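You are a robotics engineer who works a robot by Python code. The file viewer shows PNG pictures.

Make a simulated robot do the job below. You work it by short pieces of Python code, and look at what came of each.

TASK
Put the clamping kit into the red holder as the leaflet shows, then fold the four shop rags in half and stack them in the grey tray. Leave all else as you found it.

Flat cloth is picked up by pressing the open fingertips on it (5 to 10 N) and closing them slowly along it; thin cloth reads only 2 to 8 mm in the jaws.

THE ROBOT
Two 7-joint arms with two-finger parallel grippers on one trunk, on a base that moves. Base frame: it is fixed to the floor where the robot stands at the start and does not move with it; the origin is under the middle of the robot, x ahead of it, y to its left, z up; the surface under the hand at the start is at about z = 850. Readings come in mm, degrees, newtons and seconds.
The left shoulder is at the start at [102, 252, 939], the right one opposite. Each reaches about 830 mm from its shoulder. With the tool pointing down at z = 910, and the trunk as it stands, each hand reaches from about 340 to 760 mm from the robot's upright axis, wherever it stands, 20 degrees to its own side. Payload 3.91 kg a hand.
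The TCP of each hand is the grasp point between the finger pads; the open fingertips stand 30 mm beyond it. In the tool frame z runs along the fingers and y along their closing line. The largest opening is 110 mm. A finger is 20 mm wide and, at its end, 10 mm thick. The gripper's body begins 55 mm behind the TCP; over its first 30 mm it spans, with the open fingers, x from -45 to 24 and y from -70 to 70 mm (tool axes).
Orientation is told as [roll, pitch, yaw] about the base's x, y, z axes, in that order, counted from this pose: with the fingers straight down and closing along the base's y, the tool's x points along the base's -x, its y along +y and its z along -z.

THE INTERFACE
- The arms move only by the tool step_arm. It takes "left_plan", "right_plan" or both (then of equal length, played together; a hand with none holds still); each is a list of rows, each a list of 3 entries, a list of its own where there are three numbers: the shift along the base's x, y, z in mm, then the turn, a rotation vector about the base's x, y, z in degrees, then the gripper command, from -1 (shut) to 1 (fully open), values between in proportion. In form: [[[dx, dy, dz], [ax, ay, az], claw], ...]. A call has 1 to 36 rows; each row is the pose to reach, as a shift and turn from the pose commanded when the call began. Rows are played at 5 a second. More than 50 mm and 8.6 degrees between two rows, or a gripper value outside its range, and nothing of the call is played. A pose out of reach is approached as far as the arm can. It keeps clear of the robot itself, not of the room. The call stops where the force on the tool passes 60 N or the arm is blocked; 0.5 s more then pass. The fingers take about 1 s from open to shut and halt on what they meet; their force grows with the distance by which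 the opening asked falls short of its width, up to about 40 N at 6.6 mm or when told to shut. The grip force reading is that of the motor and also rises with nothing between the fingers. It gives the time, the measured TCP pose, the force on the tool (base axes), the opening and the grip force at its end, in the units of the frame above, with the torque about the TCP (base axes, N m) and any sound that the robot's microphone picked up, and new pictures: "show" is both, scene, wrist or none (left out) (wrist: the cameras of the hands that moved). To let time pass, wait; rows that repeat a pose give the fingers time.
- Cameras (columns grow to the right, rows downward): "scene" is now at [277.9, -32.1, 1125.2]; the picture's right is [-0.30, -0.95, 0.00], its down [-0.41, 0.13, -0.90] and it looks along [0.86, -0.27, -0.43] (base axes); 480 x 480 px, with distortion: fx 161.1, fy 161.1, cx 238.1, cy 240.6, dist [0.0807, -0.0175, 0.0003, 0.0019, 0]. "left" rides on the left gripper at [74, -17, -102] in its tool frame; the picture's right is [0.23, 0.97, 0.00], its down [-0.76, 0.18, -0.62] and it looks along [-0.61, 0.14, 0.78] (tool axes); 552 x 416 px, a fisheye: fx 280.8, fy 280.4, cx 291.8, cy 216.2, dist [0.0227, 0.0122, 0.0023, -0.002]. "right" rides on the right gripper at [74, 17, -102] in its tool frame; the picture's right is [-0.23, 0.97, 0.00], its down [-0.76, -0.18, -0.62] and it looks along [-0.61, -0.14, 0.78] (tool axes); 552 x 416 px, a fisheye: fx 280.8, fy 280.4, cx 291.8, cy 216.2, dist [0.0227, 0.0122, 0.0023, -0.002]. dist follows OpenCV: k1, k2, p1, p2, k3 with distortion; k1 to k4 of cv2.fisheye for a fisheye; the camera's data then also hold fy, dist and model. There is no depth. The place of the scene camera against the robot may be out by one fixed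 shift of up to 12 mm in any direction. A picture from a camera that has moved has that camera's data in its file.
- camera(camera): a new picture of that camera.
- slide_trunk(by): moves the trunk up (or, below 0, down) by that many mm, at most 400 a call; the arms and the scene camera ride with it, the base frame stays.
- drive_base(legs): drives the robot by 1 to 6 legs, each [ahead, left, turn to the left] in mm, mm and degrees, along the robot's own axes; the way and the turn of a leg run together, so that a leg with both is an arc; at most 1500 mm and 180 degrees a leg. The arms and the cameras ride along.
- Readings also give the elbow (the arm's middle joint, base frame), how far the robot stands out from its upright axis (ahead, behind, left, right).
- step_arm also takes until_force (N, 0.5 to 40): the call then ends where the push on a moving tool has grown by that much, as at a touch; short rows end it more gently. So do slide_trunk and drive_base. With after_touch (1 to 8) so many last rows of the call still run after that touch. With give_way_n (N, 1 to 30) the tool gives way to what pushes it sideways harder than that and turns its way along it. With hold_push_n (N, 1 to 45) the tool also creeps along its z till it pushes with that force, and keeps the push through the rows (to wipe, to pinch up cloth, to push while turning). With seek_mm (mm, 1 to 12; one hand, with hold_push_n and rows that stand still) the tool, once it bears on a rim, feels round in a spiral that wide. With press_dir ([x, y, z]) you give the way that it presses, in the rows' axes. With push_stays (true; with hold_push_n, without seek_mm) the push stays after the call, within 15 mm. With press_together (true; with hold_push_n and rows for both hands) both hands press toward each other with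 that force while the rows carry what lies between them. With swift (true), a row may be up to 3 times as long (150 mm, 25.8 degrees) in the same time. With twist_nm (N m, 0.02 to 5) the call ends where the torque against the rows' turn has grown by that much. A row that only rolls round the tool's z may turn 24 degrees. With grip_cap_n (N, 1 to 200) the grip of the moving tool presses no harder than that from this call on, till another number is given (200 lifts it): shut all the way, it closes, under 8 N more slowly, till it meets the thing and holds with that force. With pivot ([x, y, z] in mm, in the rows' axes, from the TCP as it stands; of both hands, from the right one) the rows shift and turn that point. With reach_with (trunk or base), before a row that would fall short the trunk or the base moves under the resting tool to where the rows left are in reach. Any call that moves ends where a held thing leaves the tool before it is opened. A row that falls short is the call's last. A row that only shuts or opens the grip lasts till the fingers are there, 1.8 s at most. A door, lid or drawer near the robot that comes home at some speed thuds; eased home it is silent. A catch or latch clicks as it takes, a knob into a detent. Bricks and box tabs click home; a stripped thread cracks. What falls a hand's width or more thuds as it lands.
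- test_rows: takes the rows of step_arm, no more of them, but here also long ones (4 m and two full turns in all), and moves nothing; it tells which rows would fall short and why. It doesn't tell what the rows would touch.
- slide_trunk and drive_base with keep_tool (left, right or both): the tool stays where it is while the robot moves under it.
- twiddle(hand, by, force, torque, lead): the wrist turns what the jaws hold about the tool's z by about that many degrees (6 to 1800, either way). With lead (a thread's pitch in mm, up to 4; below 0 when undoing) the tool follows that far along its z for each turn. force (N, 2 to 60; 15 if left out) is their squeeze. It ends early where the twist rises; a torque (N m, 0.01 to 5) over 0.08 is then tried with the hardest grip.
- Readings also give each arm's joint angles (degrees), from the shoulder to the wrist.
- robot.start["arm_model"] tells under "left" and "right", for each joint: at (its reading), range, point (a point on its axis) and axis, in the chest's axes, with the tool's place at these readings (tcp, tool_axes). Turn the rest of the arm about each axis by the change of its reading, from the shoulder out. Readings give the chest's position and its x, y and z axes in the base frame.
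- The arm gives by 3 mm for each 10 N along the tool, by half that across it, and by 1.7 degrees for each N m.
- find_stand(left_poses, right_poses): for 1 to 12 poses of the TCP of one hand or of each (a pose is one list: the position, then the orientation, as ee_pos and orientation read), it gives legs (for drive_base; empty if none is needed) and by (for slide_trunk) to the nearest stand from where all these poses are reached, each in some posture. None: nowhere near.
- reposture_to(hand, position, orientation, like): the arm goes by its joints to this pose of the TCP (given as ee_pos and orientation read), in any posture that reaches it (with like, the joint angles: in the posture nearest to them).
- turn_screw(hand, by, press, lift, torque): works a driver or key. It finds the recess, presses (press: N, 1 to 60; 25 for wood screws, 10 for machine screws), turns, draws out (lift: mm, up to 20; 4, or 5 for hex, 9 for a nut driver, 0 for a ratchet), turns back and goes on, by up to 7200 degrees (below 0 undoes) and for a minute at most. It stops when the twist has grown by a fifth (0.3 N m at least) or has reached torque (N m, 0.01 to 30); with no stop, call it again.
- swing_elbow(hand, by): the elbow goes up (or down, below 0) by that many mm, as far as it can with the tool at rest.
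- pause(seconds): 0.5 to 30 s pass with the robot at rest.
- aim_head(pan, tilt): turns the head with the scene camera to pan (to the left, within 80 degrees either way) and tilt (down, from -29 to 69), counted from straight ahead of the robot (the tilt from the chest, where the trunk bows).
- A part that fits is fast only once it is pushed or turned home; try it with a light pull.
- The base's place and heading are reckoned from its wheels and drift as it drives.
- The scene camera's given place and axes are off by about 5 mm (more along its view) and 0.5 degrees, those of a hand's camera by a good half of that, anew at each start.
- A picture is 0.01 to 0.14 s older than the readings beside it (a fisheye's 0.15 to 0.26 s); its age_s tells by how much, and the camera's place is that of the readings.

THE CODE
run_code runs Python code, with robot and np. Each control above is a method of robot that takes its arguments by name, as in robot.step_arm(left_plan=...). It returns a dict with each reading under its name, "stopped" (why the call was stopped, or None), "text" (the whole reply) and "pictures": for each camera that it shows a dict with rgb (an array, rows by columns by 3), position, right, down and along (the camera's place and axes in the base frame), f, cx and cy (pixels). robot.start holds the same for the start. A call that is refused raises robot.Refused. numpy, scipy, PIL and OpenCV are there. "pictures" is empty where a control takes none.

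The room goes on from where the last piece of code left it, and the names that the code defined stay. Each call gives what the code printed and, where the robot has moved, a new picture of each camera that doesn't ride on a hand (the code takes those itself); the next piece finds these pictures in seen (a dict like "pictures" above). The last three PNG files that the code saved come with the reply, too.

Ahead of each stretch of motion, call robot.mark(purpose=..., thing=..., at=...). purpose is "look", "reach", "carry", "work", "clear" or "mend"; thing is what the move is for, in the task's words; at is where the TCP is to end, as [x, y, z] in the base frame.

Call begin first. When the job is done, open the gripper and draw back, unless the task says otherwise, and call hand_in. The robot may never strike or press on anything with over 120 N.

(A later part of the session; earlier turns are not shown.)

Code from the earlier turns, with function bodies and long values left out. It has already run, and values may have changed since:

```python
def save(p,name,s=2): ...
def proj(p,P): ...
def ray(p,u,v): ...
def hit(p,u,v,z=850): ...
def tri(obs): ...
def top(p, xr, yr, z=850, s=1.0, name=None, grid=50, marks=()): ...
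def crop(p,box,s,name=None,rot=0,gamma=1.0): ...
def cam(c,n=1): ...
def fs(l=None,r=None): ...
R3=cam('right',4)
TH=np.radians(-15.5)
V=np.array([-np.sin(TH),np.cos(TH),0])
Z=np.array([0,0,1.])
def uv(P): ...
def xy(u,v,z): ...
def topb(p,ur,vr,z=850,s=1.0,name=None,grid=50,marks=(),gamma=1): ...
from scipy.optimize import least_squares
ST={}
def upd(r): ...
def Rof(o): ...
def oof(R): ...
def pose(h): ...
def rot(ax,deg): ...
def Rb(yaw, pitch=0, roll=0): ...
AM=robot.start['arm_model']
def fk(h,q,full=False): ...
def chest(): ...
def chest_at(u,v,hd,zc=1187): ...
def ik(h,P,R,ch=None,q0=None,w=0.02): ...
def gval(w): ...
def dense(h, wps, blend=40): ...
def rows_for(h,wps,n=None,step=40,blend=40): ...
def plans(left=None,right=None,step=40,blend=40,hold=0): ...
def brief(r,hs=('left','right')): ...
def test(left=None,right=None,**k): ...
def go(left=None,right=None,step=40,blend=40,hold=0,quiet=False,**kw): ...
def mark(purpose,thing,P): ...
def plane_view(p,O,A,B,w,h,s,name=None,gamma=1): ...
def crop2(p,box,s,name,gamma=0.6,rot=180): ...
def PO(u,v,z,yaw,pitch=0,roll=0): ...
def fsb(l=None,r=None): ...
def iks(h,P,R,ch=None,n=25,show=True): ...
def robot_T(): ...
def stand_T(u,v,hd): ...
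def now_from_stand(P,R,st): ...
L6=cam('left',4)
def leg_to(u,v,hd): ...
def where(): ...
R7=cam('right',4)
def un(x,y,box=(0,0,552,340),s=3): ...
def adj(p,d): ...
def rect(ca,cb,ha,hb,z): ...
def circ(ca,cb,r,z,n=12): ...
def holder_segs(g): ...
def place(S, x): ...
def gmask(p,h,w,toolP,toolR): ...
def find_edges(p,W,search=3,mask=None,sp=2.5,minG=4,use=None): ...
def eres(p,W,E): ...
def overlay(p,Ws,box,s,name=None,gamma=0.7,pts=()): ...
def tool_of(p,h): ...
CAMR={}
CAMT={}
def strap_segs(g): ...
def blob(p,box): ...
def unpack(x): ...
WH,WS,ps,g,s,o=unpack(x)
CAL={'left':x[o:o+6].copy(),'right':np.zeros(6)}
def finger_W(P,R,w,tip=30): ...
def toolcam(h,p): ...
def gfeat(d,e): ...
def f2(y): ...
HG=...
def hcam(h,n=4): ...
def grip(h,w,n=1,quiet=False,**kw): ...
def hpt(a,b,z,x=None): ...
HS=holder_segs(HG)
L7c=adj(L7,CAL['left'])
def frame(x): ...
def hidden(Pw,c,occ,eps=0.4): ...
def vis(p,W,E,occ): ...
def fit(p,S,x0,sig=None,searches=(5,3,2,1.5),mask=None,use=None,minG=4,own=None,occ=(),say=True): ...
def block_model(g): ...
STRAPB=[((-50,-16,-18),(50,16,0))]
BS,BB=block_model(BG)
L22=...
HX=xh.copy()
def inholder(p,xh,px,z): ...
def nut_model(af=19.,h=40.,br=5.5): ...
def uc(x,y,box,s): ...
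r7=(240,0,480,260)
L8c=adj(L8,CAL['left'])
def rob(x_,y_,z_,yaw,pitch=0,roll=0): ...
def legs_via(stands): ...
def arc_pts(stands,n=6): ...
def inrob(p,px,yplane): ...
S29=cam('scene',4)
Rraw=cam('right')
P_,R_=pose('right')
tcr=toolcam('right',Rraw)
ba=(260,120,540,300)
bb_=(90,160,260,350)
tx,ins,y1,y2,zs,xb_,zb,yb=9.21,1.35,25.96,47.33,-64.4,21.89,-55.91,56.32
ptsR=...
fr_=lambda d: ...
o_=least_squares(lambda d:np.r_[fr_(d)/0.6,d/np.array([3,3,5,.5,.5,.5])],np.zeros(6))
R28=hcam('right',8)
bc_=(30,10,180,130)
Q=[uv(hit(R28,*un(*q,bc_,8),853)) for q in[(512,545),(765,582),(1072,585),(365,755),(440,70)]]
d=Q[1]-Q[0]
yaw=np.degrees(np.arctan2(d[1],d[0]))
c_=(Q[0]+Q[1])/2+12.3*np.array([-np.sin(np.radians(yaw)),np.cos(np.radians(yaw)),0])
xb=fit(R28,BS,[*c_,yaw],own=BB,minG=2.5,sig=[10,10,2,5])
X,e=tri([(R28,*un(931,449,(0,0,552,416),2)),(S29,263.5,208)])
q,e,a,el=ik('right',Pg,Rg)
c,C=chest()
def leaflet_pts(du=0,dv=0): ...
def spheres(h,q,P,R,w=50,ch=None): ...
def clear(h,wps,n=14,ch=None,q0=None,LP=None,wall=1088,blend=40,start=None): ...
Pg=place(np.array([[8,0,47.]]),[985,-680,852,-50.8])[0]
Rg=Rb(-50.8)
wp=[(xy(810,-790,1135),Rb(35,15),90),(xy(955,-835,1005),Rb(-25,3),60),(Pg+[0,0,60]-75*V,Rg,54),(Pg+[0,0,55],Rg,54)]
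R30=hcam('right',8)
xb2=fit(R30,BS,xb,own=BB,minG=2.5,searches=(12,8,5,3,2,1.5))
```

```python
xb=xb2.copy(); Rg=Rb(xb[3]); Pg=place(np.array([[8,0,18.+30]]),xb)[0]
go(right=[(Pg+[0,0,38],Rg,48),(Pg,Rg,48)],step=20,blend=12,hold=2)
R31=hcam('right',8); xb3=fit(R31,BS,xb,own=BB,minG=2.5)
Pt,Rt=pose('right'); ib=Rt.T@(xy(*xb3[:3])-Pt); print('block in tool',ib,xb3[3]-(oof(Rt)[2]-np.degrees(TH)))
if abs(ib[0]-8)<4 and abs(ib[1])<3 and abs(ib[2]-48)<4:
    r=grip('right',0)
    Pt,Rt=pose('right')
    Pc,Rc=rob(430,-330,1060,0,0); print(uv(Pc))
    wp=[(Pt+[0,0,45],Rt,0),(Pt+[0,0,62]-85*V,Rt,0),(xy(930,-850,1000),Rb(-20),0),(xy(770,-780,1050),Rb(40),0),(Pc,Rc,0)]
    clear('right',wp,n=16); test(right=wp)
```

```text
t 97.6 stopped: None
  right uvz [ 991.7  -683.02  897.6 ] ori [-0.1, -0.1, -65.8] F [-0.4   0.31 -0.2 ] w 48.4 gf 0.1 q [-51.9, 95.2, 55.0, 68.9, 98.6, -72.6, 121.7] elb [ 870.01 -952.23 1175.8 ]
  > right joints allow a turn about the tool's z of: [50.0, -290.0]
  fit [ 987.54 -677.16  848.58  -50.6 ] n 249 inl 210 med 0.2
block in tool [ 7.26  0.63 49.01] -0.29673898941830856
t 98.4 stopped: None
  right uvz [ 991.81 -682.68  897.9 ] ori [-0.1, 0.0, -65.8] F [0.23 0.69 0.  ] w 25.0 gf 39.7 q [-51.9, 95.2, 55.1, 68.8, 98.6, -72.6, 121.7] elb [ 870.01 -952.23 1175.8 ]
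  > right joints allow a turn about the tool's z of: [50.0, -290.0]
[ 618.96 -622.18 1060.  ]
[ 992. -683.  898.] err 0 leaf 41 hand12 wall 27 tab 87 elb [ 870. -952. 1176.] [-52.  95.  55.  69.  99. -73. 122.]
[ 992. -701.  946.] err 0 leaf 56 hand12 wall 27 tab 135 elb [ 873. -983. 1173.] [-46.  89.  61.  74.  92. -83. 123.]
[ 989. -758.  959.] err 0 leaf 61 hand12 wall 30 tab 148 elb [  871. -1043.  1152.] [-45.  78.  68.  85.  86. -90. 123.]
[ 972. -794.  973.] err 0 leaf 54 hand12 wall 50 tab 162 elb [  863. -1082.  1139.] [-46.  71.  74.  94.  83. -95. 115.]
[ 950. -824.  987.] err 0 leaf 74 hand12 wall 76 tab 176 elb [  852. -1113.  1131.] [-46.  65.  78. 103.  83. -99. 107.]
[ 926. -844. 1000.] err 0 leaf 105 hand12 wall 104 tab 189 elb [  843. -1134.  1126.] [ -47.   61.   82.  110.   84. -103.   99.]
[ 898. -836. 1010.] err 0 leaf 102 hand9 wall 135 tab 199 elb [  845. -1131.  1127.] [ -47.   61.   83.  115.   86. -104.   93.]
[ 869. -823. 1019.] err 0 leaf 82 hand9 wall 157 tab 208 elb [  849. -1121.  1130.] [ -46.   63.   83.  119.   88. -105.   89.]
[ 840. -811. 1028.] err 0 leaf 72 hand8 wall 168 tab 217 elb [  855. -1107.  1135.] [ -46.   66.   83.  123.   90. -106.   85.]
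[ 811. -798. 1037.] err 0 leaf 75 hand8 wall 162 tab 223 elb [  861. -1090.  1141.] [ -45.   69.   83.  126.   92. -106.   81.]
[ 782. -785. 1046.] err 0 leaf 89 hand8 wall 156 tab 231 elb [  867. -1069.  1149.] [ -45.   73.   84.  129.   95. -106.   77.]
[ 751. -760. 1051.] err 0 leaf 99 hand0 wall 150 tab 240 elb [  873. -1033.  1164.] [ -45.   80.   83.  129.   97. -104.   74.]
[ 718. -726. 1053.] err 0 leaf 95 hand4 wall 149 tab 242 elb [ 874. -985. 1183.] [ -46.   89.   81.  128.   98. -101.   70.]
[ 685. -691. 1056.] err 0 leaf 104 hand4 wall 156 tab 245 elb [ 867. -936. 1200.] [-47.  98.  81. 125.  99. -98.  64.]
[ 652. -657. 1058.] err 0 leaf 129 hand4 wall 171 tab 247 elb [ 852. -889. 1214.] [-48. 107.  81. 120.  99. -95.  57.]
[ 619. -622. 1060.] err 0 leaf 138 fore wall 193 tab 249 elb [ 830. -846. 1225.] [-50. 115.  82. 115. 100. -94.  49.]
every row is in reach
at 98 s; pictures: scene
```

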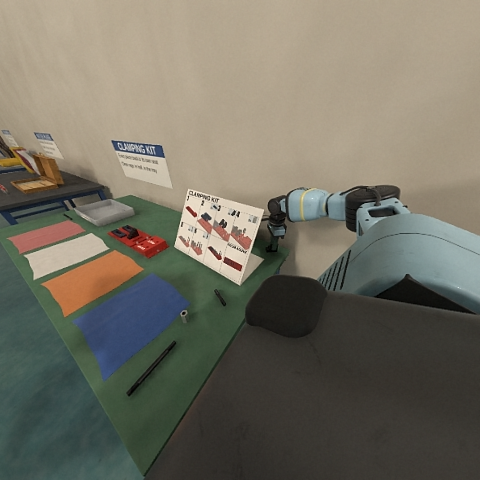

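```python
mark('carry','second step block',Pc)
go(right=wp,step=38,hold=1)
R32=hcam('right',6); S32=cam('scene',4)
L6c=adj(L6,CAL['left']); R7c=adj(R7,CAL['right']); R3c=adj(R3,CAL['right'])
print('long1',[uv(hit(L6c,*q,859)) for q in[(559/2,385/2),(684/2,408/2)]])
print('long2',[uv(hit(R7c,*un(*q,r7,5),859)) for q in[(337,707),(592,805)]])
print('short1',[uv(hit(R7c,*un(*q,r7,5),859)) for q in[(38,605),(168,543)]],[uv(hit(R3c,q[0]/2,q[1]/2,859)) for q in[(339,232),(280,213)]])
print('nut2',uv(hit(R7c,*un(168,652,r7,5),889)),uv(hit(R3c,316/2,121/2,889)))
print('short2',[uv(hit(L7c,q[0]/2,q[1]/2,859)) for q in[(529,497),(487,513)]],[uv(hit(L8c,*un(*q),859)) for q in[(614,373),(660,336)]],[uv(hit(L22,*un(*q,(0,0,552,320),3),859)) for q in[(1508,42),(1611,88)]])
crop(R32,(0,0,552,416),2,'a.png',rot=180,gamma=0.7)
```

```text
t 104.3 stopped: None
  right uvz [ 619.49 -621.76 1059.9 ] ori [0.1, 0.1, 73.9] F [-0.45  0.5  -3.8 ] w 25.0 gf 40.1 q [-46.1, 115.6, 77.2, 114.5, 101.1, -92.2, 49.1] elb [ 829.4  -846.95 1233.  ]
  > right joints allow a turn about the tool's z of: [120.0, -220.0]
long1 [array([563.61, 558.41, 859.  ]), array([559.82, 679.25, 859.  ])]
long2 [array([ 441.88, -609.36,  859.  ]), array([ 322.51, -609.75,  859.  ])]
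short1 [array([ 626.45, -592.43,  859.  ]), array([ 596.5 , -653.21,  859.  ])] [array([ 645.87, -592.86,  859.  ]), array([ 618.23, -664.82,  859.  ])]
nut2 [ 497.48 -583.15  889.  ] [ 514.87 -589.82  889.  ]
short2 [array([1007.69, -303.81,  859.  ]), array([ 996.18, -378.68,  859.  ])] [array([1017.14, -327.8 ,  859.  ]), array([1004.86, -400.13,  859.  ])] [array([1001.43, -304.69,  859.  ]), array([ 991.67, -377.3 ,  859.  ])]
at 104 s; pictures: scene, a.png
```

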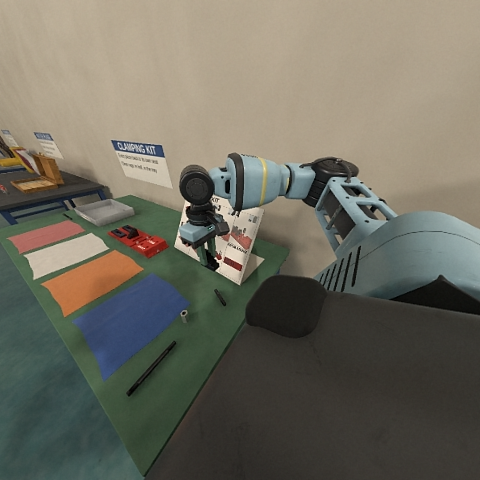

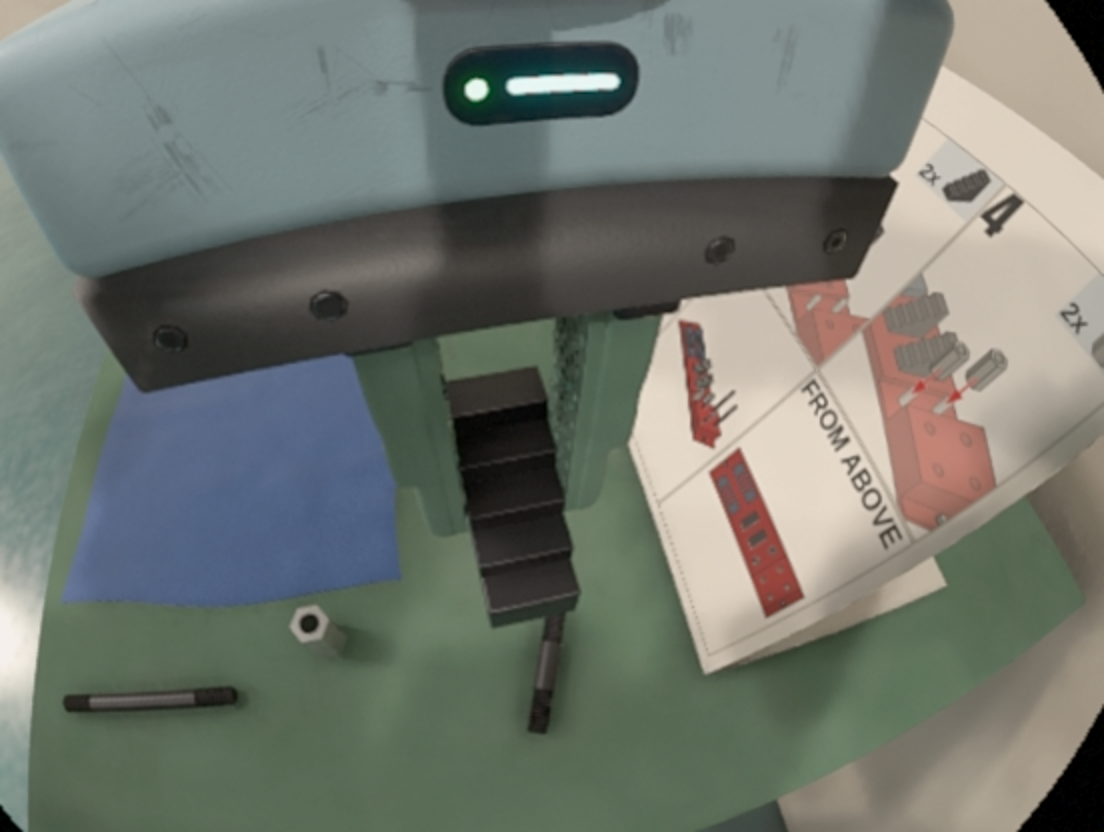

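```python
topb(R32,(290,700),(-720,-500),z=859,s=3,name='a.png',grid=25,gamma=0.6)
A=topb(L6c,(520,610),(520,720),z=859,s=4,grid=25,gamma=0.6);A.save('b.png')
def best(h,P,R,ch,seeds):
    rg=np.array(AM[h]['range']); bs=None
    for q0 in seeds:
        q,e,a,el=ik(h,P,R,ch,q0,0.01); m=np.minimum(q-rg[:,0],rg[:,1]-q).min() if e<2 and a<1 else -e-a
        if bs is None or m>bs[0]: bs=(m,q,el)
    return bs
seedR=[[-30,110,40,90,90,-75,50],[60,70,-50,90,80,-80,50],[100,20,-90,90,90,-80,0]];seedL=[[90,70,-70,90,80,-80,0],[70,70,-50,90,80,-70,60]]
tasks=[('right','block',688,-38,905,0,0),('right','nut2',512,-588,895,0,20),('right','nut2',512,-588,895,-60,20),('right','peg',653,-76,905,90,20),('right','peg',645,-83,905,10,20),
('right','long2 y0',440,-612,882,0,-45),('right','long2 y180',350,-612,882,180,-45),('right','short1 a',632,-620,882,69,-45),('right','short1 b',622,-645,882,-111,-45),('right','holeL',690,-175,975,15,45),('right','holeS',635,-175,935,15,45),
('left','peg',705,-76,905,-90,25),('left','long1 a',575,640,882,91,-45),('left','long1 b',575,590,882,-89,-45),('left','holeL',690,-125,975,-30,45)]
for st in[(150,-100,0),(200,-150,0),(150,-150,10),(130,-50,10)]:
    ch=chest_at(*st); print(st)
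    for h,nm,u_,v_,z_,yw,pt in tasks:
        m,q,el=best(h,xy(u_,v_,z_),Rb(yw,pt),ch,seedR if h=='right' else seedL); print('  ',h[0],nm,yw,round(m),q.round(),uv(el).round())
```

```text
(150, -100, 0)
   r block 0 19 [104.  -4. -92.  58.  84. -84.  63.] [ 522. -296. 1129.]
   r nut2 0 21 [ 57. 100. -62. 123.  70. -46.  34.] [ 190. -684. 1214.]
   r nut2 -60 19 [ 56.  89. -54. 125.  57. -77. 102.] [ 227. -684. 1165.]
   r peg 90 39 [ 99.  16. -88.  85.  85. -69. -23.] [ 516. -417. 1105.]
   r peg 10 31 [ 97.  13. -88.  96.  55. -84.  74.] [ 516. -396. 1091.]
   r long2 y0 0 21 [-45. 113.  29.  92. 111. -94.  13.] [ 338. -653. 1210.]
   r long2 y180 180 10 [  90.  132. -122.  134.  -17.   -6.  -93.] [   4. -618. 1241.]
   r short1 a 69 17 [ 110.   51. -117.   80.   66.  -98.  -36.] [ 425. -595. 1158.]
   r short1 b -111 34 [ 56.  68. -36.  59. 120. -81.  86.] [ 294. -654. 1075.]
   r holeL 15 29 [ 89.  32. -76. 115.  32. -79.  65.] [ 473. -503. 1069.]
   r holeS 15 21 [ 80.  33. -77. 123.  23. -83.  69.] [ 450. -511. 1029.]
   l peg -90 43 [ 92.  20. -76.  77.  85. -72. -38.] [ 502.  237. 1075.]
   l long1 a 91 -65 [ 85.  62. -54.  11. 102. -98.  41.] [ 363.  434. 1113.]
   l long1 b -89 34 [ 88.  77. -89.  85.  41. -81. -67.] [ 293.  469. 1137.]
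   l holeL -30 39 [ 88.  19. -74. 105.  35. -73.  52.] [ 495.  235. 1054.]
(200, -150, 0)
   r block 0 14 [103.  -9. -92.  63.  82. -85.  72.] [ 566. -320. 1126.]
   r nut2 0 7 [ 58. 104. -68. 137.  58. -46.  49.] [ 224. -731. 1231.]
   r nut2 -60 6 [ 54.  91. -57. 138.  53. -80. 114.] [ 270. -735. 1173.]
   r peg 90 34 [ 99.  11. -90.  91.  80. -68. -11.] [ 570. -438. 1102.]
   r peg 10 24 [ 93.   5. -87.  98.  51. -91.  81.] [ 563. -402. 1071.]
   r long2 y0 0 22 [-41. 106.  28. 109. 107. -93.  26.] [ 352. -718. 1202.]
   r long2 y180 180 2 [-43.   4.  56. 142.  75. -53. 144.] [ -46. -448. 1025.]
   r short1 a 69 11 [ 110.   55. -115.   96.   67. -104.  -24.] [ 460. -658. 1158.]
   r short1 b -111 32 [ 37.  82. -33.  83. 132. -63.  88.] [ 287. -729. 1123.]
   r holeL 15 24 [ 86.  24. -76. 120.  27. -89.  70.] [ 534. -511. 1048.]
   r holeS 15 17 [ 79.  24. -80. 127.  18. -94.  74.] [ 513. -513. 1010.]
   l peg -90 46 [ 92.  33. -79.  94.  86. -69. -32.] [ 527.  256. 1082.]
   l long1 a 91 -78 [ 81.  67. -49.  11.  99. -98.  35.] [ 387.  399. 1117.]
   l long1 b -89 42 [ 81.  85. -85.  86.  42. -73. -70.] [ 300.  431. 1150.]
   l holeL -30 24 [ 83.  29. -71. 120.  33. -78.  53.] [ 518.  237. 1038.]
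(150, -150, 10)
   r block 0 26 [104.   3. -92.  63.  83. -84.  71.] [ 562. -318. 1128.]
   r nut2 0 10 [ 62. 113. -77. 134.  59. -39.  51.] [ 237. -714. 1261.]
   r nut2 -60 8 [ 59. 102. -67. 136.  55. -71. 117.] [ 282. -719. 1220.]
   r peg 90 46 [ 99.  23. -88.  91.  82. -67. -13.] [ 563. -435. 1106.]
   r peg 10 26 [ 95.  17. -86.  99.  53. -89.  81.] [ 559. -402. 1082.]
   r long2 y0 0 21 [-11.  98.  -3. 106. 107. -94.  23.] [ 347. -706. 1202.]
   r long2 y180 180 4 [-42.  -3.  61. 140.  75. -53. 146.] [ -48. -452. 1022.]
   r short1 a 69 19 [-46. 128.  26.  94.  83. -85. -21.] [ 490. -605. 1233.]
   r short1 b -111 51 [  87.   92.  -96.   79.  -29.   58. -103.] [ 311. -716. 1169.]
   r holeL 15 24 [ 89.  36. -76. 120.  30. -86.  73.] [ 530. -514. 1071.]
   r holeS 15 17 [ 72.  34. -69. 127.  17. -93.  70.] [ 494. -510.  998.]
   l peg -90 33 [ 94.  10. -76.  65.  88. -75. -50.] [ 460.  191. 1079.]
   l long1 a 91 -103 [ 92.  52. -52.  11.  92. -90.  42.] [ 324.  387. 1120.]
   l long1 b -89 42 [ 98.  59. -97.  64.  44. -73. -77.] [ 293.  404. 1126.]
   l holeL -30 39 [ 95.  16. -82. 100.  42. -63.  48.] [ 451.  225. 1088.]
(130, -50, 10)
   r block 0 30 [103.  19. -91.  77.  82. -85.  69.] [ 549. -312. 1128.]
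   r nut2 0 28 [ 62. 114. -79. 116.  84. -31.  19.] [ 209. -612. 1268.]
   r nut2 -60 23 [ 62. 108. -72. 121.  63. -58.  99.] [ 236. -618. 1243.]
   r peg 90 47 [ 98.  37. -87.  97.  85. -67. -22.] [ 520. -418. 1111.]
   r peg 10 29 [ 93.  33. -83. 109.  54. -86.  75.] [ 521. -397. 1083.]
   r long2 y0 0 9 [ -38.   90.   32.   87.   97. -106.    6.] [ 304. -613. 1165.]
   r long2 y180 180 21 [  36.  122. -108.  123.  -88.  -47.   -2.] [ 228. -591. 1324.]
   r short1 a 69 19 [ 106.   69. -111.   80.   60.  -96.  -42.] [ 412. -562. 1153.]
   r short1 b -111 35 [  89.   80. -102.   42.  -21.   80. -117.] [ 352. -594. 1139.]
   r holeL 15 21 [ 85.  53. -72. 123.  35. -75.  65.] [ 462. -501. 1088.]
   r holeS 15 12 [ 62.  51. -56. 132.  23. -81.  62.] [ 420. -501. 1015.]
   l peg -90 15 [ 97.  -8. -80.  44.  91. -71. -52.] [ 456.  186. 1100.]
   l long1 a 91 -59 [ 93.  46. -62.  11. 104. -96.  47.] [ 330.  467. 1111.]
   l long1 b -89 30 [ 99.  55. -99.  78.  43. -85. -65.] [ 292.  495. 1127.]
   l holeL -30 22 [ 99.  -1. -87.  83.  43. -61.  52.] [ 458.  228. 1106.]
at 104 s; pictures: a.png, b.png
```

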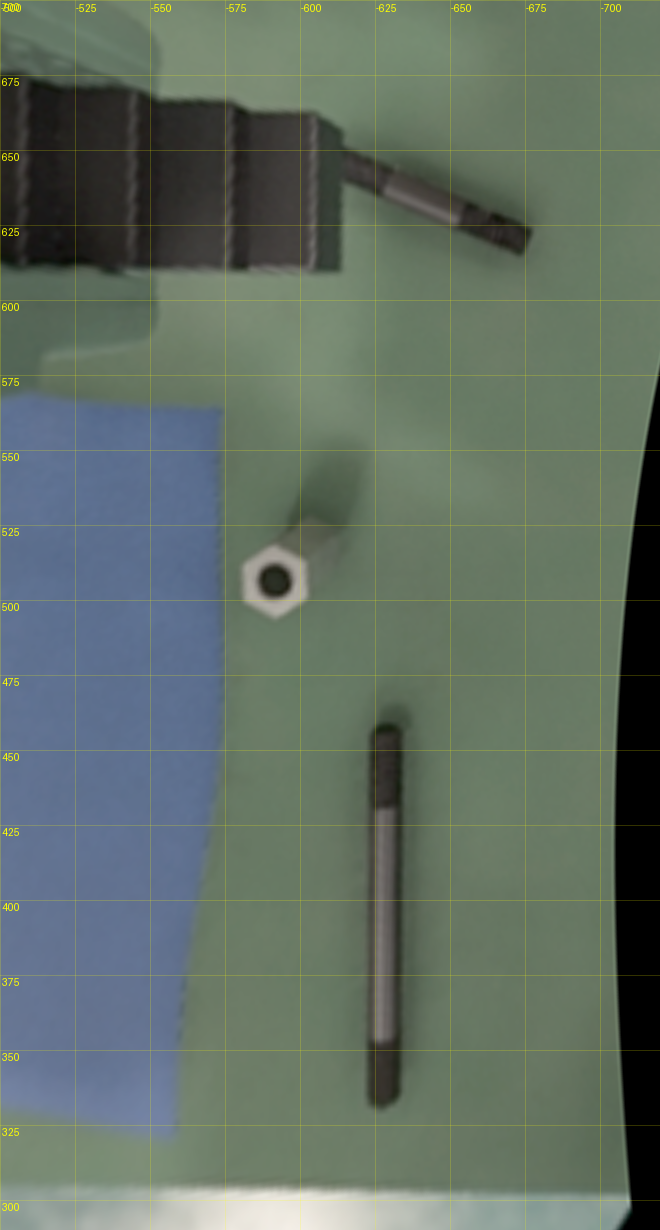

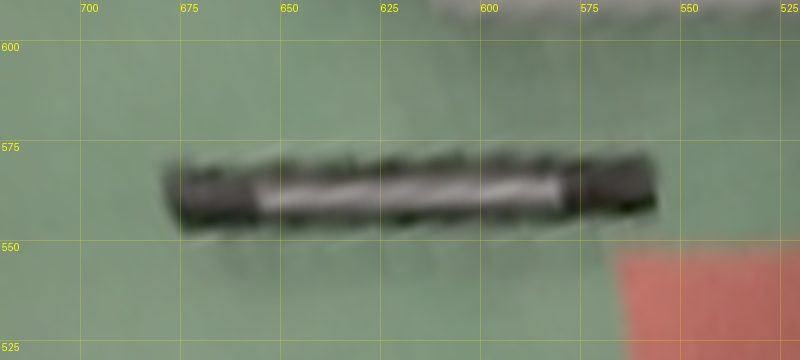

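```python
Pt,Rt=pose('right'); xb4=fit(R32,BS,[*uv(Pt+Rt@[ib[0],0,ib[2]]),oof(Rt)[2]-np.degrees(TH),0,0],sig=[5,5,5,5,3,3],own=BB,minG=2.5)
o_,M_=frame(xb4); BLK_R=(Rt.T@(o_-Pt),Rt.T@M_); print(BLK_R[0])
sts=[(-10,-930,60),(-20,-480,10),(160,-100,0)]
arc_pts(sts,4)
mark('carry','second step block',hpt(8,-38,40))
r=upd(robot.drive_base(legs=legs_via(sts))); brief(r); where()
r=upd(robot.aim_head(pan=-5,tilt=42))
L33=hcam('left'); R33=hcam('right'); S33=cam('scene',4)
crop(L33,(0,0,552,416),2,'a.png',rot=180,gamma=0.7);crop(R33,(0,0,552,416),2,'b.png',rot=180,gamma=0.7)
```

```text
fit [ 619.56 -628.31 1010.66   89.07   -0.42   -1.19] n 156 inl 152 med 0.13
[ 6.46 -0.22 49.25]
[  207. -1035.] 82; [  130. -1009.] 75; [  58. -974.] 67; [ -10. -930.] 60; 
[ -50. -821.] 48; [ -65. -706.] 35; [ -55. -591.] 23; [ -20. -480.] 10; 
[  19. -382.] 8; [  62. -286.] 5; [ 109. -192.] 3; [ 160. -100.] 0; 
t 115.0 stopped: None
  left uvz [ 586.91  183.11 1049.6 ] ori [-0.2, -24.8, -94.8] F [ 0.96  1.41 -0.5 ] w 18.2 gf 40.0 q [91.6, 65.3, -56.4, 118.7, 101.1, -84.8, -27.8] elb [ 361.89  468.76 1133.8 ]
  right uvz [ 593.53 -398.69 1059.4 ] ori [0.1, 0.2, -14.9] F [ 0.25  0.59 -3.9 ] w 25.0 gf 39.2 q [-46.1, 115.7, 77.1, 114.5, 101.1, -92.1, 49.2] elb [ 372.93 -614.69 1233.2 ]
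robot u,v [156.21 -76.44] hd 0.3 chest z 1184.5 out [490.0, 280.0, 620.0, 610.0]
at 117 s; pictures: scene, a.png, b.png
```

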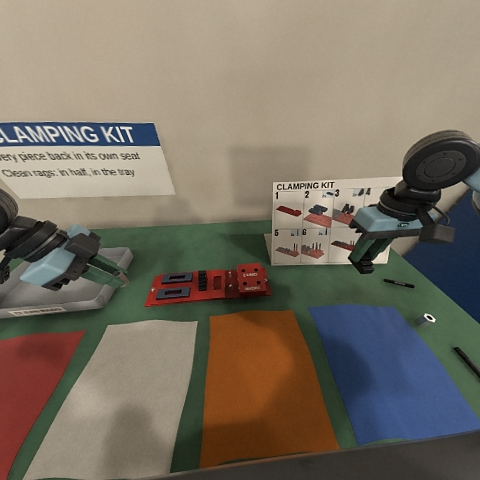

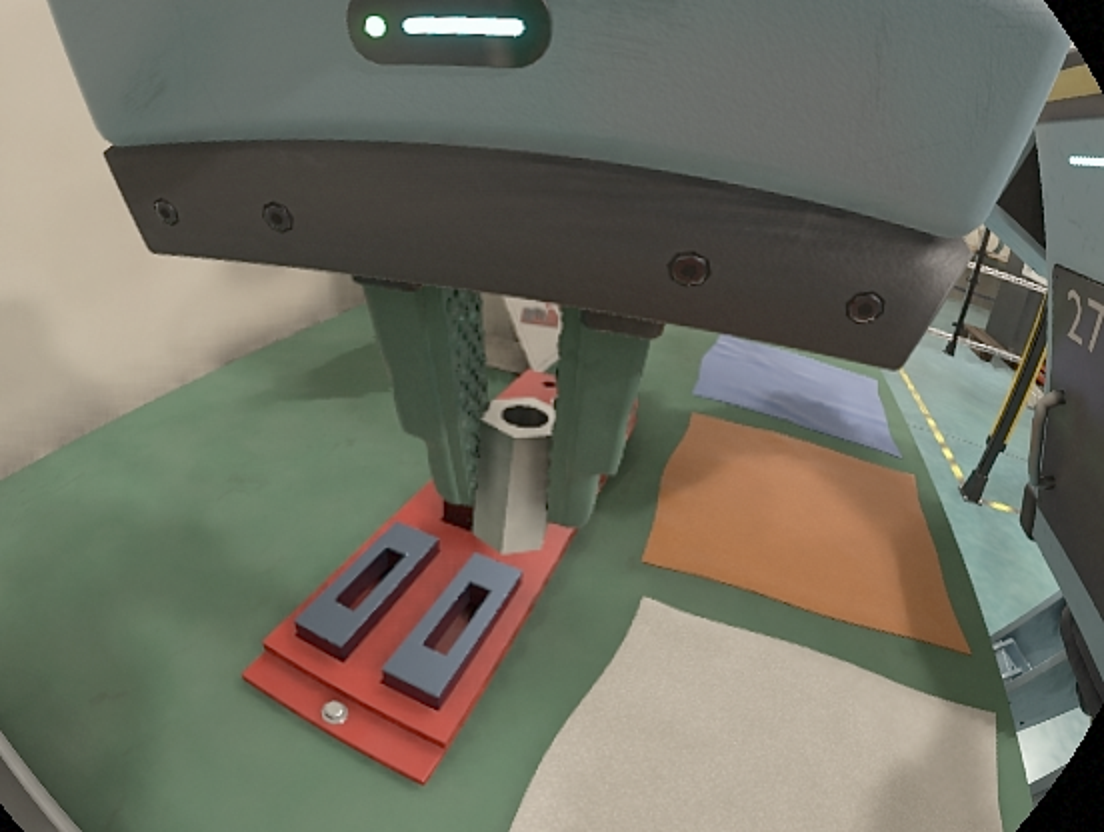

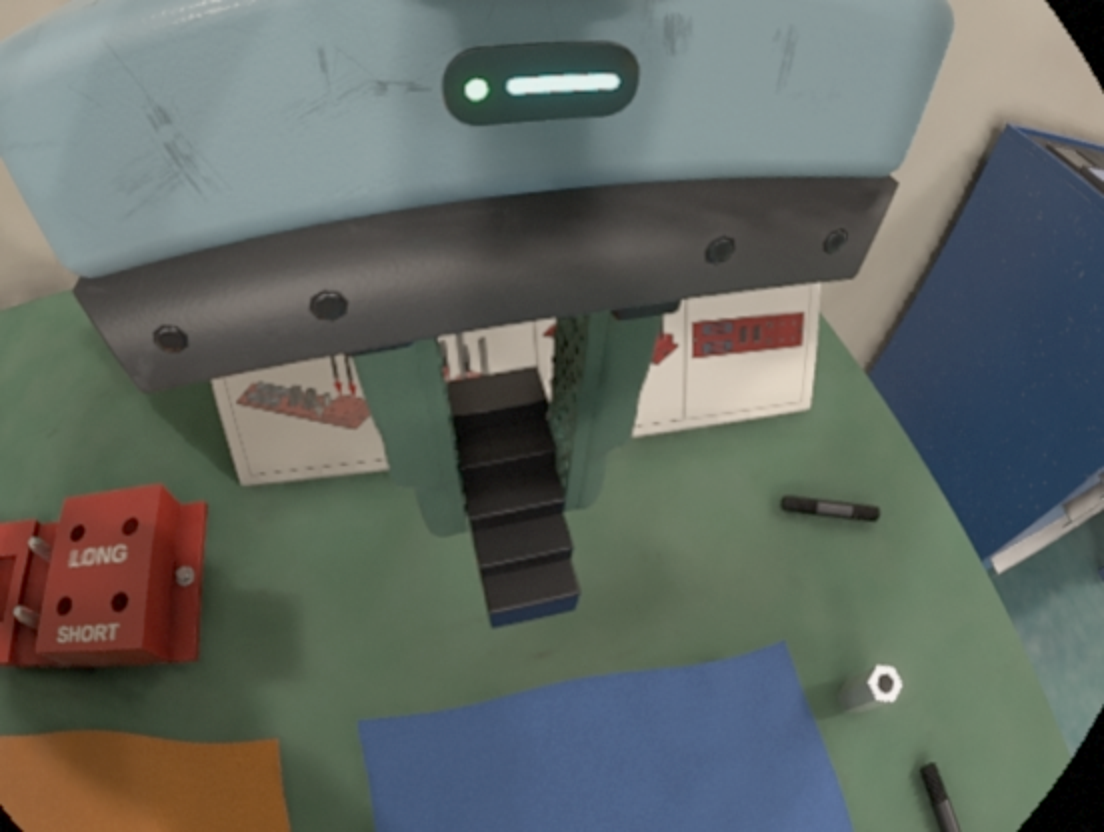

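```python
full=(0,0,552,416)
def holder_from(p,pix,loc,z=865):
    W=np.array([uv(hit(p,*un(*q,full,2),z+l[2]))[:2] for q,l in zip(pix,loc)]); L=np.array(loc,float)[:,:2]
    a=W-W.mean(0);b=L-L.mean(0); th=np.arctan2((b[:,0]*a[:,1]-b[:,1]*a[:,0]).sum(),(a*b).sum()); M=np.array([[np.cos(th),-np.sin(th)],[np.sin(th),np.cos(th)]])
    return np.r_[W.mean(0)-M@L.mean(0),z,np.degrees(th)]
x0R=holder_from(R33,[(78,532),(130,525),(64,606),(120,601)],[(26,-130,22),(26,-175,22),(-26,-130,22),(-26,-175,22)]); print(x0R)
HXR=fit(R33,HS,x0R,sig=[10,10,3,3])
x0L=holder_from(L33,[(262,645),(447,744)],[(56,165,0),(-56,165,0)]); print(x0L)
def occ_at(x,n_block=1):
    o=[(STRAPB,[*uv(hpt(a,100,10,x)),x[3]-90]) for a in(28.1,-28.1)]
    o+=[(BB,[*uv(hpt(0,b,-8,x)),x[3]]) for b in(10,-38)[:n_block]]
    return o
HXL=fit(L33,HS,x0L,sig=[10,10,3,3],occ=occ_at(x0L))
Pt,Rt=pose('right'); Rp=rot(Z,np.degrees(TH)+HXR[3])@BLK_R[1].T; print(oof(Rp)); Rp=Rb(HXR[3]+0.3)
Pp=hpt(0,HG['s2'],14,HXR)-Rp@BLK_R[0]
wp=[(xy(640,-200,1030),Rp,0),(Pp+[0,0,55],Rp,0),(Pp,Rp,0)]
clear('right',wp,n=6); test(right=wp)
overlay(R33,[place(HS,HXR)],(380,40,552,200),5,'a.png')
```

```text
[662.51   0.82 865.    -0.48]
  fit [666.3    6.3  858.59  -0.87] n 193 inl 171 med 0.19
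[665.27   9.66 865.     0.88]
  fit [663.45   9.02 864.94  -0.17] n 177 inl 163 med 0.13
[  0.52   1.28 -16.04]
[ 593. -399. 1059.] err 0 leaf 201 hand4 wall 439 tab 248 elb [ 373. -614. 1233.] [-46. 116.  77. 115. 101. -92.  49.]
[ 613. -314. 1047.] err 0 leaf 182 hand4 wall 420 tab 236 elb [ 435. -566. 1244.] [-49. 129.  78. 112. 101. -88.  60.]
[ 633. -229. 1034.] err 0 leaf 162 hand4 wall 400 tab 223 elb [ 488. -500. 1247.] [-52. 144.  78. 105. 101. -85.  68.]
[ 650. -145. 1013.] err 29 leaf 164 hand4 wall 383 tab 202 elb [ 503. -488. 1192.] [-64. 146.  90. 106.  92. -80.  73.]
[666. -63. 987.] err 72 leaf 192 hand10 wall 367 tab 176 elb [ 503. -488. 1187.] [-65. 146.  85. 108.  88. -63.  76.]
[672. -32. 922.] err 100 leaf 191 hand10 wall 361 tab 111 elb [ 503. -488. 1182.] [-65. 146.  76. 109.  84. -49.  78.]
right hand would fall short: row 7, 8, 9, 10, 11, 12, 13, 14 (row 7: joint 2 at its end (1 is at the shoulder); short by 29.0 mm and 0.0 degrees; another posture of the arm reaches the last pose; with reach_with the robot looks for a place from which the rows are in reach)
at 117 s; pictures: scene, a.png
```

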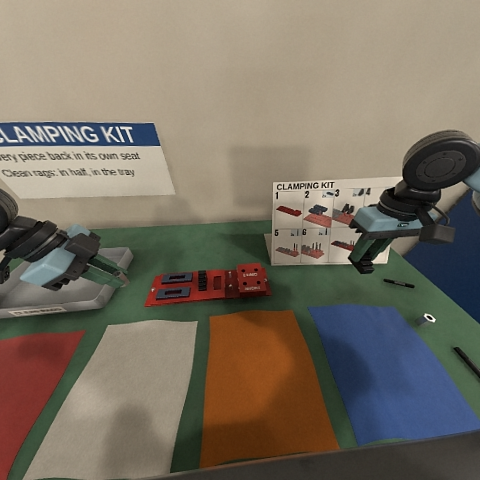

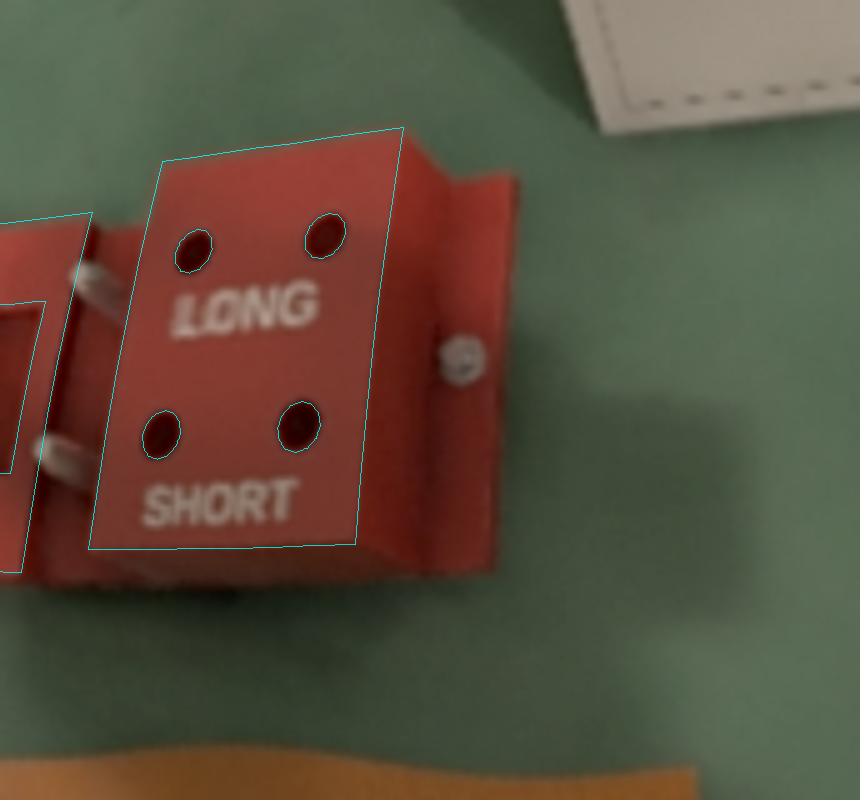

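```python
LP=leaflet_pts(-15,8)
def jpath(h,q1,n=9):
    q0=np.array(ST[h+'_joint angles']); c,C=chest()
    for t in np.linspace(0,1,n):
        q=q0+(q1-q0)*t; p_,T=fk(h,q); P=C@p_+c; R=C@T; S=spheres(h,q,P,R,30)
        dl=min((np.linalg.norm(LP-uv(c_),axis=1).min()-r_,nm) for c_,r_,nm in S)
        print(uv(P).round(),'tilt',round(np.degrees(np.arccos(-R[2,2]))),'leaf',round(dl[0]),dl[1],'elb',uv(C@fk(h,q,True)[2][3]+c).round())
for Pq,like in[(xy(640,-120,1030),[104,20,-90,80,84,-84,65]),(xy(600,-300,1050),[100,50,-80,105,84,-90,60])]:
    q,e,a,el=ik('right',Pq,Rp,None,like); print(q,e); jpath('right',q)
```

```text
[114.65  19.37 -85.31  94.24  92.35 -95.21  75.99] 0.0024768740176327178
code63:8: RuntimeWarning: invalid value encountered in arccos
  print(uv(P).round(),'tilt',round(np.degrees(np.arccos(-R[2,2]))),'leaf',round(dl[0]),dl[1],'elb',uv(C@fk(h,q,True)[2][3]+c).round())
Traceback (most recent call last):
  File "code63", line 10, in <module>
    q,e,a,el=ik('right',Pq,Rp,None,like); print(q,e); jpath('right',q)
                                                      ~~~~~^^^^^^^^^^^
  File "code63", line 8, in jpath
    print(uv(P).round(),'tilt',round(np.degrees(np.arccos(-R[2,2]))),'leaf',round(dl[0]),dl[1],'elb',uv(C@fk(h,q,True)[2][3]+c).round())
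                               ~~~~~^^^^^^^^^^^^^^^^^^^^^^^^^^^^^^^^
ValueError: cannot convert float NaN to integer
at 117 s; pictures: none, as the robot has not moved
```

```python
def jpath(h,q1,n=9):
    q0=np.array(ST[h+'_joint angles']); c,C=chest()
    for t in np.linspace(0,1,n):
        q=q0+(q1-q0)*t; p_,T=fk(h,q); P=C@p_+c; R=C@T; S=spheres(h,q,P,R,30)
        dl=min((np.linalg.norm(LP-uv(c_),axis=1).min()-r_,nm) for c_,r_,nm in S)
        print(uv(P).round(),'tilt',round(np.degrees(np.arccos(np.clip(-R[2,2],-1,1)))),'leaf',round(dl[0]),dl[1],'elb',uv(C@fk(h,q,True)[2][3]+c).round())
for Pq,like in[(xy(640,-120,1030),[104,20,-90,80,84,-84,65]),(xy(600,-300,1050),[100,50,-80,105,84,-90,60])]:
    q,e,a,el=ik('right',Pq,Rp,None,like); print(q,e); jpath('right',q)
```

```text
[114.65  19.37 -85.31  94.24  92.35 -95.21  75.99] 0.0024768740176327178
[ 593. -399. 1059.] tilt 0 leaf 187 hand4 elb [ 373. -614. 1233.]
[ 576. -502. 1067.] tilt 1 leaf 197 hand0 elb [ 300. -645. 1233.]
[ 548. -559. 1040.] tilt 6 leaf 201 hand0 elb [ 246. -660. 1189.]
[ 542. -556.  990.] tilt 17 leaf 180 hand0 elb [ 233. -657. 1121.]
[ 568. -492.  948.] tilt 28 leaf 142 hand0 elb [ 267. -635. 1056.]
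[ 608. -387.  940.] tilt 34 leaf 110 hand8 elb [ 339. -595. 1022.]
[ 635. -271.  964.] tilt 32 leaf 104 hand8 elb [ 426. -540. 1035.]
[ 639. -174.  999.] tilt 21 leaf 130 hand10 elb [ 498. -477. 1097.]
[ 640. -120. 1030.] tilt 0 leaf 173 hand4 elb [ 534. -408. 1191.]
[ 110.26   49.59  -75.77  114.75   93.88 -101.94   66.3 ] 0.0019168207180241012
[ 593. -399. 1059.] tilt 0 leaf 187 hand4 elb [ 373. -614. 1233.]
[ 575. -477. 1074.] tilt 3 leaf 204 hand0 elb [ 316. -637. 1246.]
[ 549. -528. 1069.] tilt 2 leaf 219 hand0 elb [ 268. -653. 1228.]
[ 532. -542. 1045.] tilt 4 leaf 220 hand0 elb [ 243. -661. 1187.]
[ 534. -520. 1018.] tilt 11 leaf 206 hand0 elb [ 249. -658. 1140.]
[ 553. -469. 1002.] tilt 16 leaf 187 hand0 elb [ 285. -646. 1104.]
[ 575. -404. 1006.] tilt 17 leaf 176 hand0 elb [ 341. -624. 1094.]
[ 591. -342. 1024.] tilt 12 leaf 176 hand4 elb [ 402. -595. 1118.]
[ 600. -300. 1050.] tilt 0 leaf 182 hand4 elb [ 449. -561. 1174.]
at 117 s; pictures: none, as the robot has not moved
```

```python
Pq=xy(600,-300,1060); q,e,a,el=ik('right',Pq,Rp,None,[100,50,-80,105,84,-90,60])
r=upd(robot.reposture_to(hand='right',position=Pq.tolist(),orientation=oof(Rp).tolist(),like=q.tolist())); brief(r,['right'])
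HXR=np.array([664.5,6.5,862.5,-0.5]); Pp=hpt(0,HG['s2'],18,HXR)-Rp@BLK_R[0]
wp=[(Pp+[0,0,75]-25*V,Rp,0),(Pp+[0,0,30],Rp,0),(Pp,Rp,0)]
o=test(right=wp)
if 'every row' in o['text']:
    go(right=wp,step=35,blend=30,hold=3)
    R34=hcam('right',8); Pt,Rt=pose('right')
    x0_=[*uv(Pt+Rt@BLK_R[0]),-0.5]
    xa=fit(R34,BS,x0_+[0,0],sig=[5,5,5,5,3,3],own=BB,minG=2.5)
    xh=fit(R34,HS,HXR,occ=occ_at(HXR)+[(BB,xa)],searches=(8,5,3,2,1.5)); xh6=fit(R34,HS,[*xh,0,0],occ=occ_at(xh)+[(BB,xa)],sig=[5,5,5,5,2,2])
    overlay(R34,[place(BS,xa),place(HS,xh6)],(0,0,552,320),3,'a.png',gamma=0.6)
```

```text
Traceback (most recent call last):
  File "code65", line 3, in <module>
    r=upd(robot.reposture_to(hand='right',position=Pq.tolist(),orientation=oof(Rp).tolist(),like=q.tolist())); brief(r,['right'])
          ~~~~~~~~~~~~~~~~~~^^^^^^^^^^^^^^^^^^^^^^^^^^^^^^^^^^^^^^^^^^^^^^^^^^^^^^^^^^^^^^^^^^^^^^^^^^^^^^^^
Refused: it found no way there; nothing moved
at 117 s; pictures: scene
```

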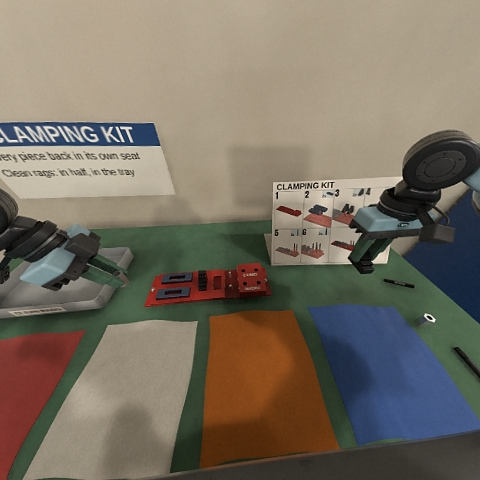

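```python
def jdev(h,q1):
    q0=np.array(ST[h+'_joint angles']); c,C=chest(); Ps=np.array([C@fk(h,q0+(q1-q0)*t)[0]+c for t in np.linspace(0,1,15)])
    A,B=Ps[0],Ps[-1]; t=np.clip((Ps-A)@(B-A)/max((B-A)@(B-A),1),0,1); dev=np.linalg.norm(Ps-(A+t[:,None]*(B-A)),axis=1).max()
    return dev,min(A[2],B[2])-Ps[:,2].min()
res=[]
for u_,v_,z_ in[(600,-300,1060),(600,-350,1060),(600,-350,1020),(620,-300,1000),(600,-400,1060),(600,-300,1100)]:
    for q1 in(60,80,100,115):
        q,e,a,el=ik('right',xy(u_,v_,z_),Rp,None,[q1,55,-q1*0.75,110,90,-95,60],0.05)
        if e<2: res.append((*jdev('right',q),u_,v_,z_,q))
for r_ in res: print(round(r_[0]),round(r_[1]),r_[2:5],r_[5].round())
```

```text
169 57 (600, -300, 1060) [  97.   45.  -57.  114.   89. -114.   67.]
167 56 (600, -300, 1060) [  99.   46.  -60.  114.   90. -112.   67.]
157 53 (600, -300, 1060) [ 109.   49.  -73.  114.   94. -104.   66.]
151 51 (600, -300, 1060) [118.  50. -84. 114.  98. -98.  66.]
171 46 (600, -350, 1060) [  95.   52.  -54.  114.   89. -114.   59.]
169 45 (600, -350, 1060) [  97.   53.  -57.  114.   90. -112.   60.]
160 43 (600, -350, 1060) [ 108.   56.  -72.  114.   94. -104.   59.]
153 43 (600, -350, 1060) [118.  57. -84. 114.  97. -99.  59.]
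179 33 (600, -350, 1020) [  85.   51.  -49.  116.   82. -114.   58.]
171 30 (600, -350, 1020) [  93.   54.  -59.  116.   86. -108.   58.]
162 29 (600, -350, 1020) [ 104.   57.  -74.  116.   90. -100.   59.]
156 29 (600, -350, 1020) [114.  58. -86. 116.  93. -95.  59.]
191 45 (620, -300, 1000) [  85.   42.  -52.  111.   77. -114.   61.]
180 40 (620, -300, 1000) [  93.   46.  -63.  111.   82. -107.   62.]
169 36 (620, -300, 1000) [104.  48. -76. 111.  87. -99.  63.]
161 35 (620, -300, 1000) [112.  49. -87. 111.  91. -92.  63.]
176 34 (600, -400, 1060) [  92.   59.  -50.  113.   88. -114.   51.]
173 33 (600, -400, 1060) [  95.   60.  -55.  113.   90. -111.   51.]
166 34 (600, -400, 1060) [ 108.   63.  -71.  113.   94. -105.   51.]
162 36 (600, -400, 1060) [118.  64. -83. 113.  97. -99.  51.]
164 34 (600, -300, 1100) [ 106.   46.  -61.  112.   95. -114.   68.]
164 34 (600, -300, 1100) [ 106.   46.  -61.  112.   95. -114.   68.]
157 31 (600, -300, 1100) [ 114.   48.  -71.  112.   98. -108.   67.]
151 29 (600, -300, 1100) [ 122.   49.  -82.  112.  102. -102.   66.]
at 117 s; pictures: none, as the robot has not moved
```

```python
Pq=xy(600,-335,1020); q,e,a,el=ik('right',Pq,Rp,None,[108,55,-78,116,90,-98,60],0.05); print(q,jdev('right',q))
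r=upd(robot.reposture_to(hand='right',position=Pq.tolist(),orientation=oof(Rp).tolist(),like=q.tolist())); brief(r,['right'])
HXR=np.array([664.5,6.5,862.5,-0.5]); Pp=hpt(0,HG['s2'],18,HXR)-Rp@BLK_R[0]
wp=[(Pp+[0,0,75]-25*V,Rp,0),(Pp+[0,0,30],Rp,0),(Pp,Rp,0)]
o=test(right=wp)
if 'every row' in o['text']:
    go(right=wp,step=35,blend=30,hold=3)
    R34=hcam('right',8); Pt,Rt=pose('right')
    x0_=[*uv(Pt+Rt@BLK_R[0]),-0.5]
    xa=fit(R34,BS,x0_+[0,0],sig=[5,5,5,5,3,3],own=BB,minG=2.5)
    xh=fit(R34,HS,HXR,occ=occ_at(HXR)+[(BB,xa)],searches=(8,5,3,2,1.5)); xh6=fit(R34,HS,[*xh,0,0],occ=occ_at(xh)+[(BB,xa)],sig=[5,5,5,5,2,2])
    overlay(R34,[place(BS,xa),place(HS,xh6)],(0,0,552,320),3,'a.png',gamma=0.6)
```

```text
[107.74  55.5  -78.07 115.79  90.97 -98.34  61.01] (np.float64(158.70684480580167), np.float64(31.228507602398395))
Traceback (most recent call last):
  File "code67", line 3, in <module>
    r=upd(robot.reposture_to(hand='right',position=Pq.tolist(),orientation=oof(Rp).tolist(),like=q.tolist())); brief(r,['right'])
          ~~~~~~~~~~~~~~~~~~^^^^^^^^^^^^^^^^^^^^^^^^^^^^^^^^^^^^^^^^^^^^^^^^^^^^^^^^^^^^^^^^^^^^^^^^^^^^^^^^
Refused: it found no way there; nothing moved
at 117 s; pictures: scene
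```

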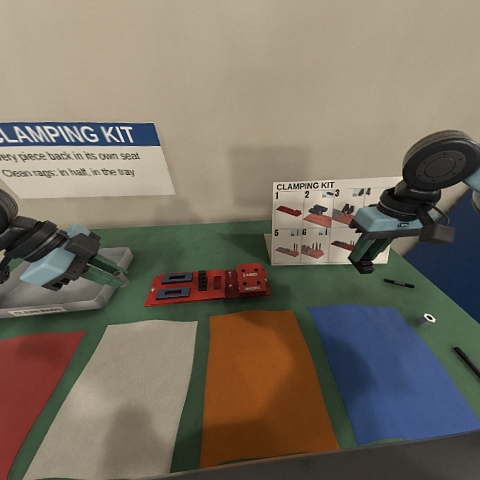

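```python
done=False
for Pq,like in[(xy(660,-70,1010),None),(xy(660,-70,1010),[108,10,-90,80,88,-90,70]),(xy(640,-150,1000),None),(xy(600,-400,1060),[115,64,-82,113,97,-99,51]),(xy(600,-400,1060),[80,75,-50,113,90,-100,51])]:
    try:
        kw={} if like is None else dict(like=[float(v) for v in like])
        r=upd(robot.reposture_to(hand='right',position=Pq.tolist(),orientation=oof(Rp).tolist(),**kw)); brief(r,['right']); done=True; break
    except robot.Refused as e: print(uv(Pq),like,e)
```

```text
[ 660.  -70. 1010.] None it found no way there; nothing moved
t 123.6 stopped: None
  right uvz [ 660.72  -69.56 1010.3 ] ori [0.1, 0.1, -16.3] F [ 0.14  0.25 -3.7 ] w 25.0 gf 39.9 q [111.2, 9.9, -84.3, 82.8, 88.1, -95.2, 73.8] elb [ 542.38 -353.82 1172.9 ]
at 124 s; pictures: scene
```

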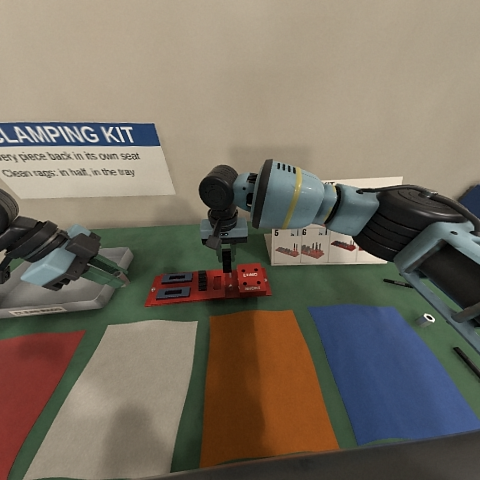

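```python
R34=hcam('right',6); Pt,Rt=pose('right')
xa=fit(R34,BS,[*uv(Pt+Rt@BLK_R[0]),-0.8,0,0],sig=[5,5,5,5,3,3],own=BB,minG=2.5); print(Rt.T@(xy(*xa[:3])-Pt))
xh=fit(R34,HS,HXR,occ=occ_at(HXR)+[(BB,xa)],searches=(8,5,3,2,1.5)); HXR=xh.copy()
Pp=hpt(0,HG['s2'],14,HXR)-Rp@BLK_R[0]
wp=[(Pp+[0,0,50],Rp,0),(Pp,Rp,0)]
go(right=wp,step=30,blend=25,hold=3)
R34=hcam('right',8); Pt,Rt=pose('right')
x0_=[*uv(Pt+Rt@BLK_R[0]),-0.5]
xa=fit(R34,BS,x0_+[0,0],sig=[5,5,5,5,3,3],own=BB,minG=2.5); xb_=fit(R34,BS,x0_,sig=[5,5,5,5],own=BB,minG=2.5)
xh=fit(R34,HS,HXR,occ=occ_at(HXR)+[(BB,xa)],searches=(5,3,2,1.5)); xh6=fit(R34,HS,[*xh,0,0],occ=occ_at(xh)+[(BB,xa)],sig=[5,5,5,5,2,2])
print(uv(hpt(0,-38,0,xh)),uv(hpt(0,-38,0,xh6)))
overlay(R34,[place(BS,xa),place(HS,xh6)],(0,0,552,320),3,'a.png',gamma=0.6)
```

```text
fit [653.48 -70.06 960.81  -1.3   -0.76  -0.57] n 163 inl 149 med 0.13
[ 7.15 -0.68 49.5 ]
  fit [665.12   7.52 861.16  -0.52] n 466 inl 372 med 0.26
t 125.4 stopped: None
  right uvz [670.86 -30.53 924.1 ] ori [0.1, -0.3, -15.7] F [ 0.21  0.37 -3.5 ] w 25.0 gf 40.3 q [103.6, 2.5, -88.4, 72.7, 80.9, -88.3, 70.7] elb [ 539.49 -310.11 1127.  ]
  > right joints allow a turn about the tool's z of: [100.0, -240.0]
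  fit [663.74 -31.01 874.75  -0.8   -0.65  -0.83] n 167 inl 146 med 0.17
  fit [663.56 -30.75 874.32  -0.45] n 165 inl 143 med 0.26
  fit [664.76   7.47 860.4    0.01] n 614 inl 388 med 0.4
  fit [664.55   7.48 860.69  -0.02   0.13   0.66] n 552 inl 424 med 0.25
[664.77 -30.53 860.4 ] [664.54 -30.52 860.6 ]
at 125 s; pictures: scene, a.png
```

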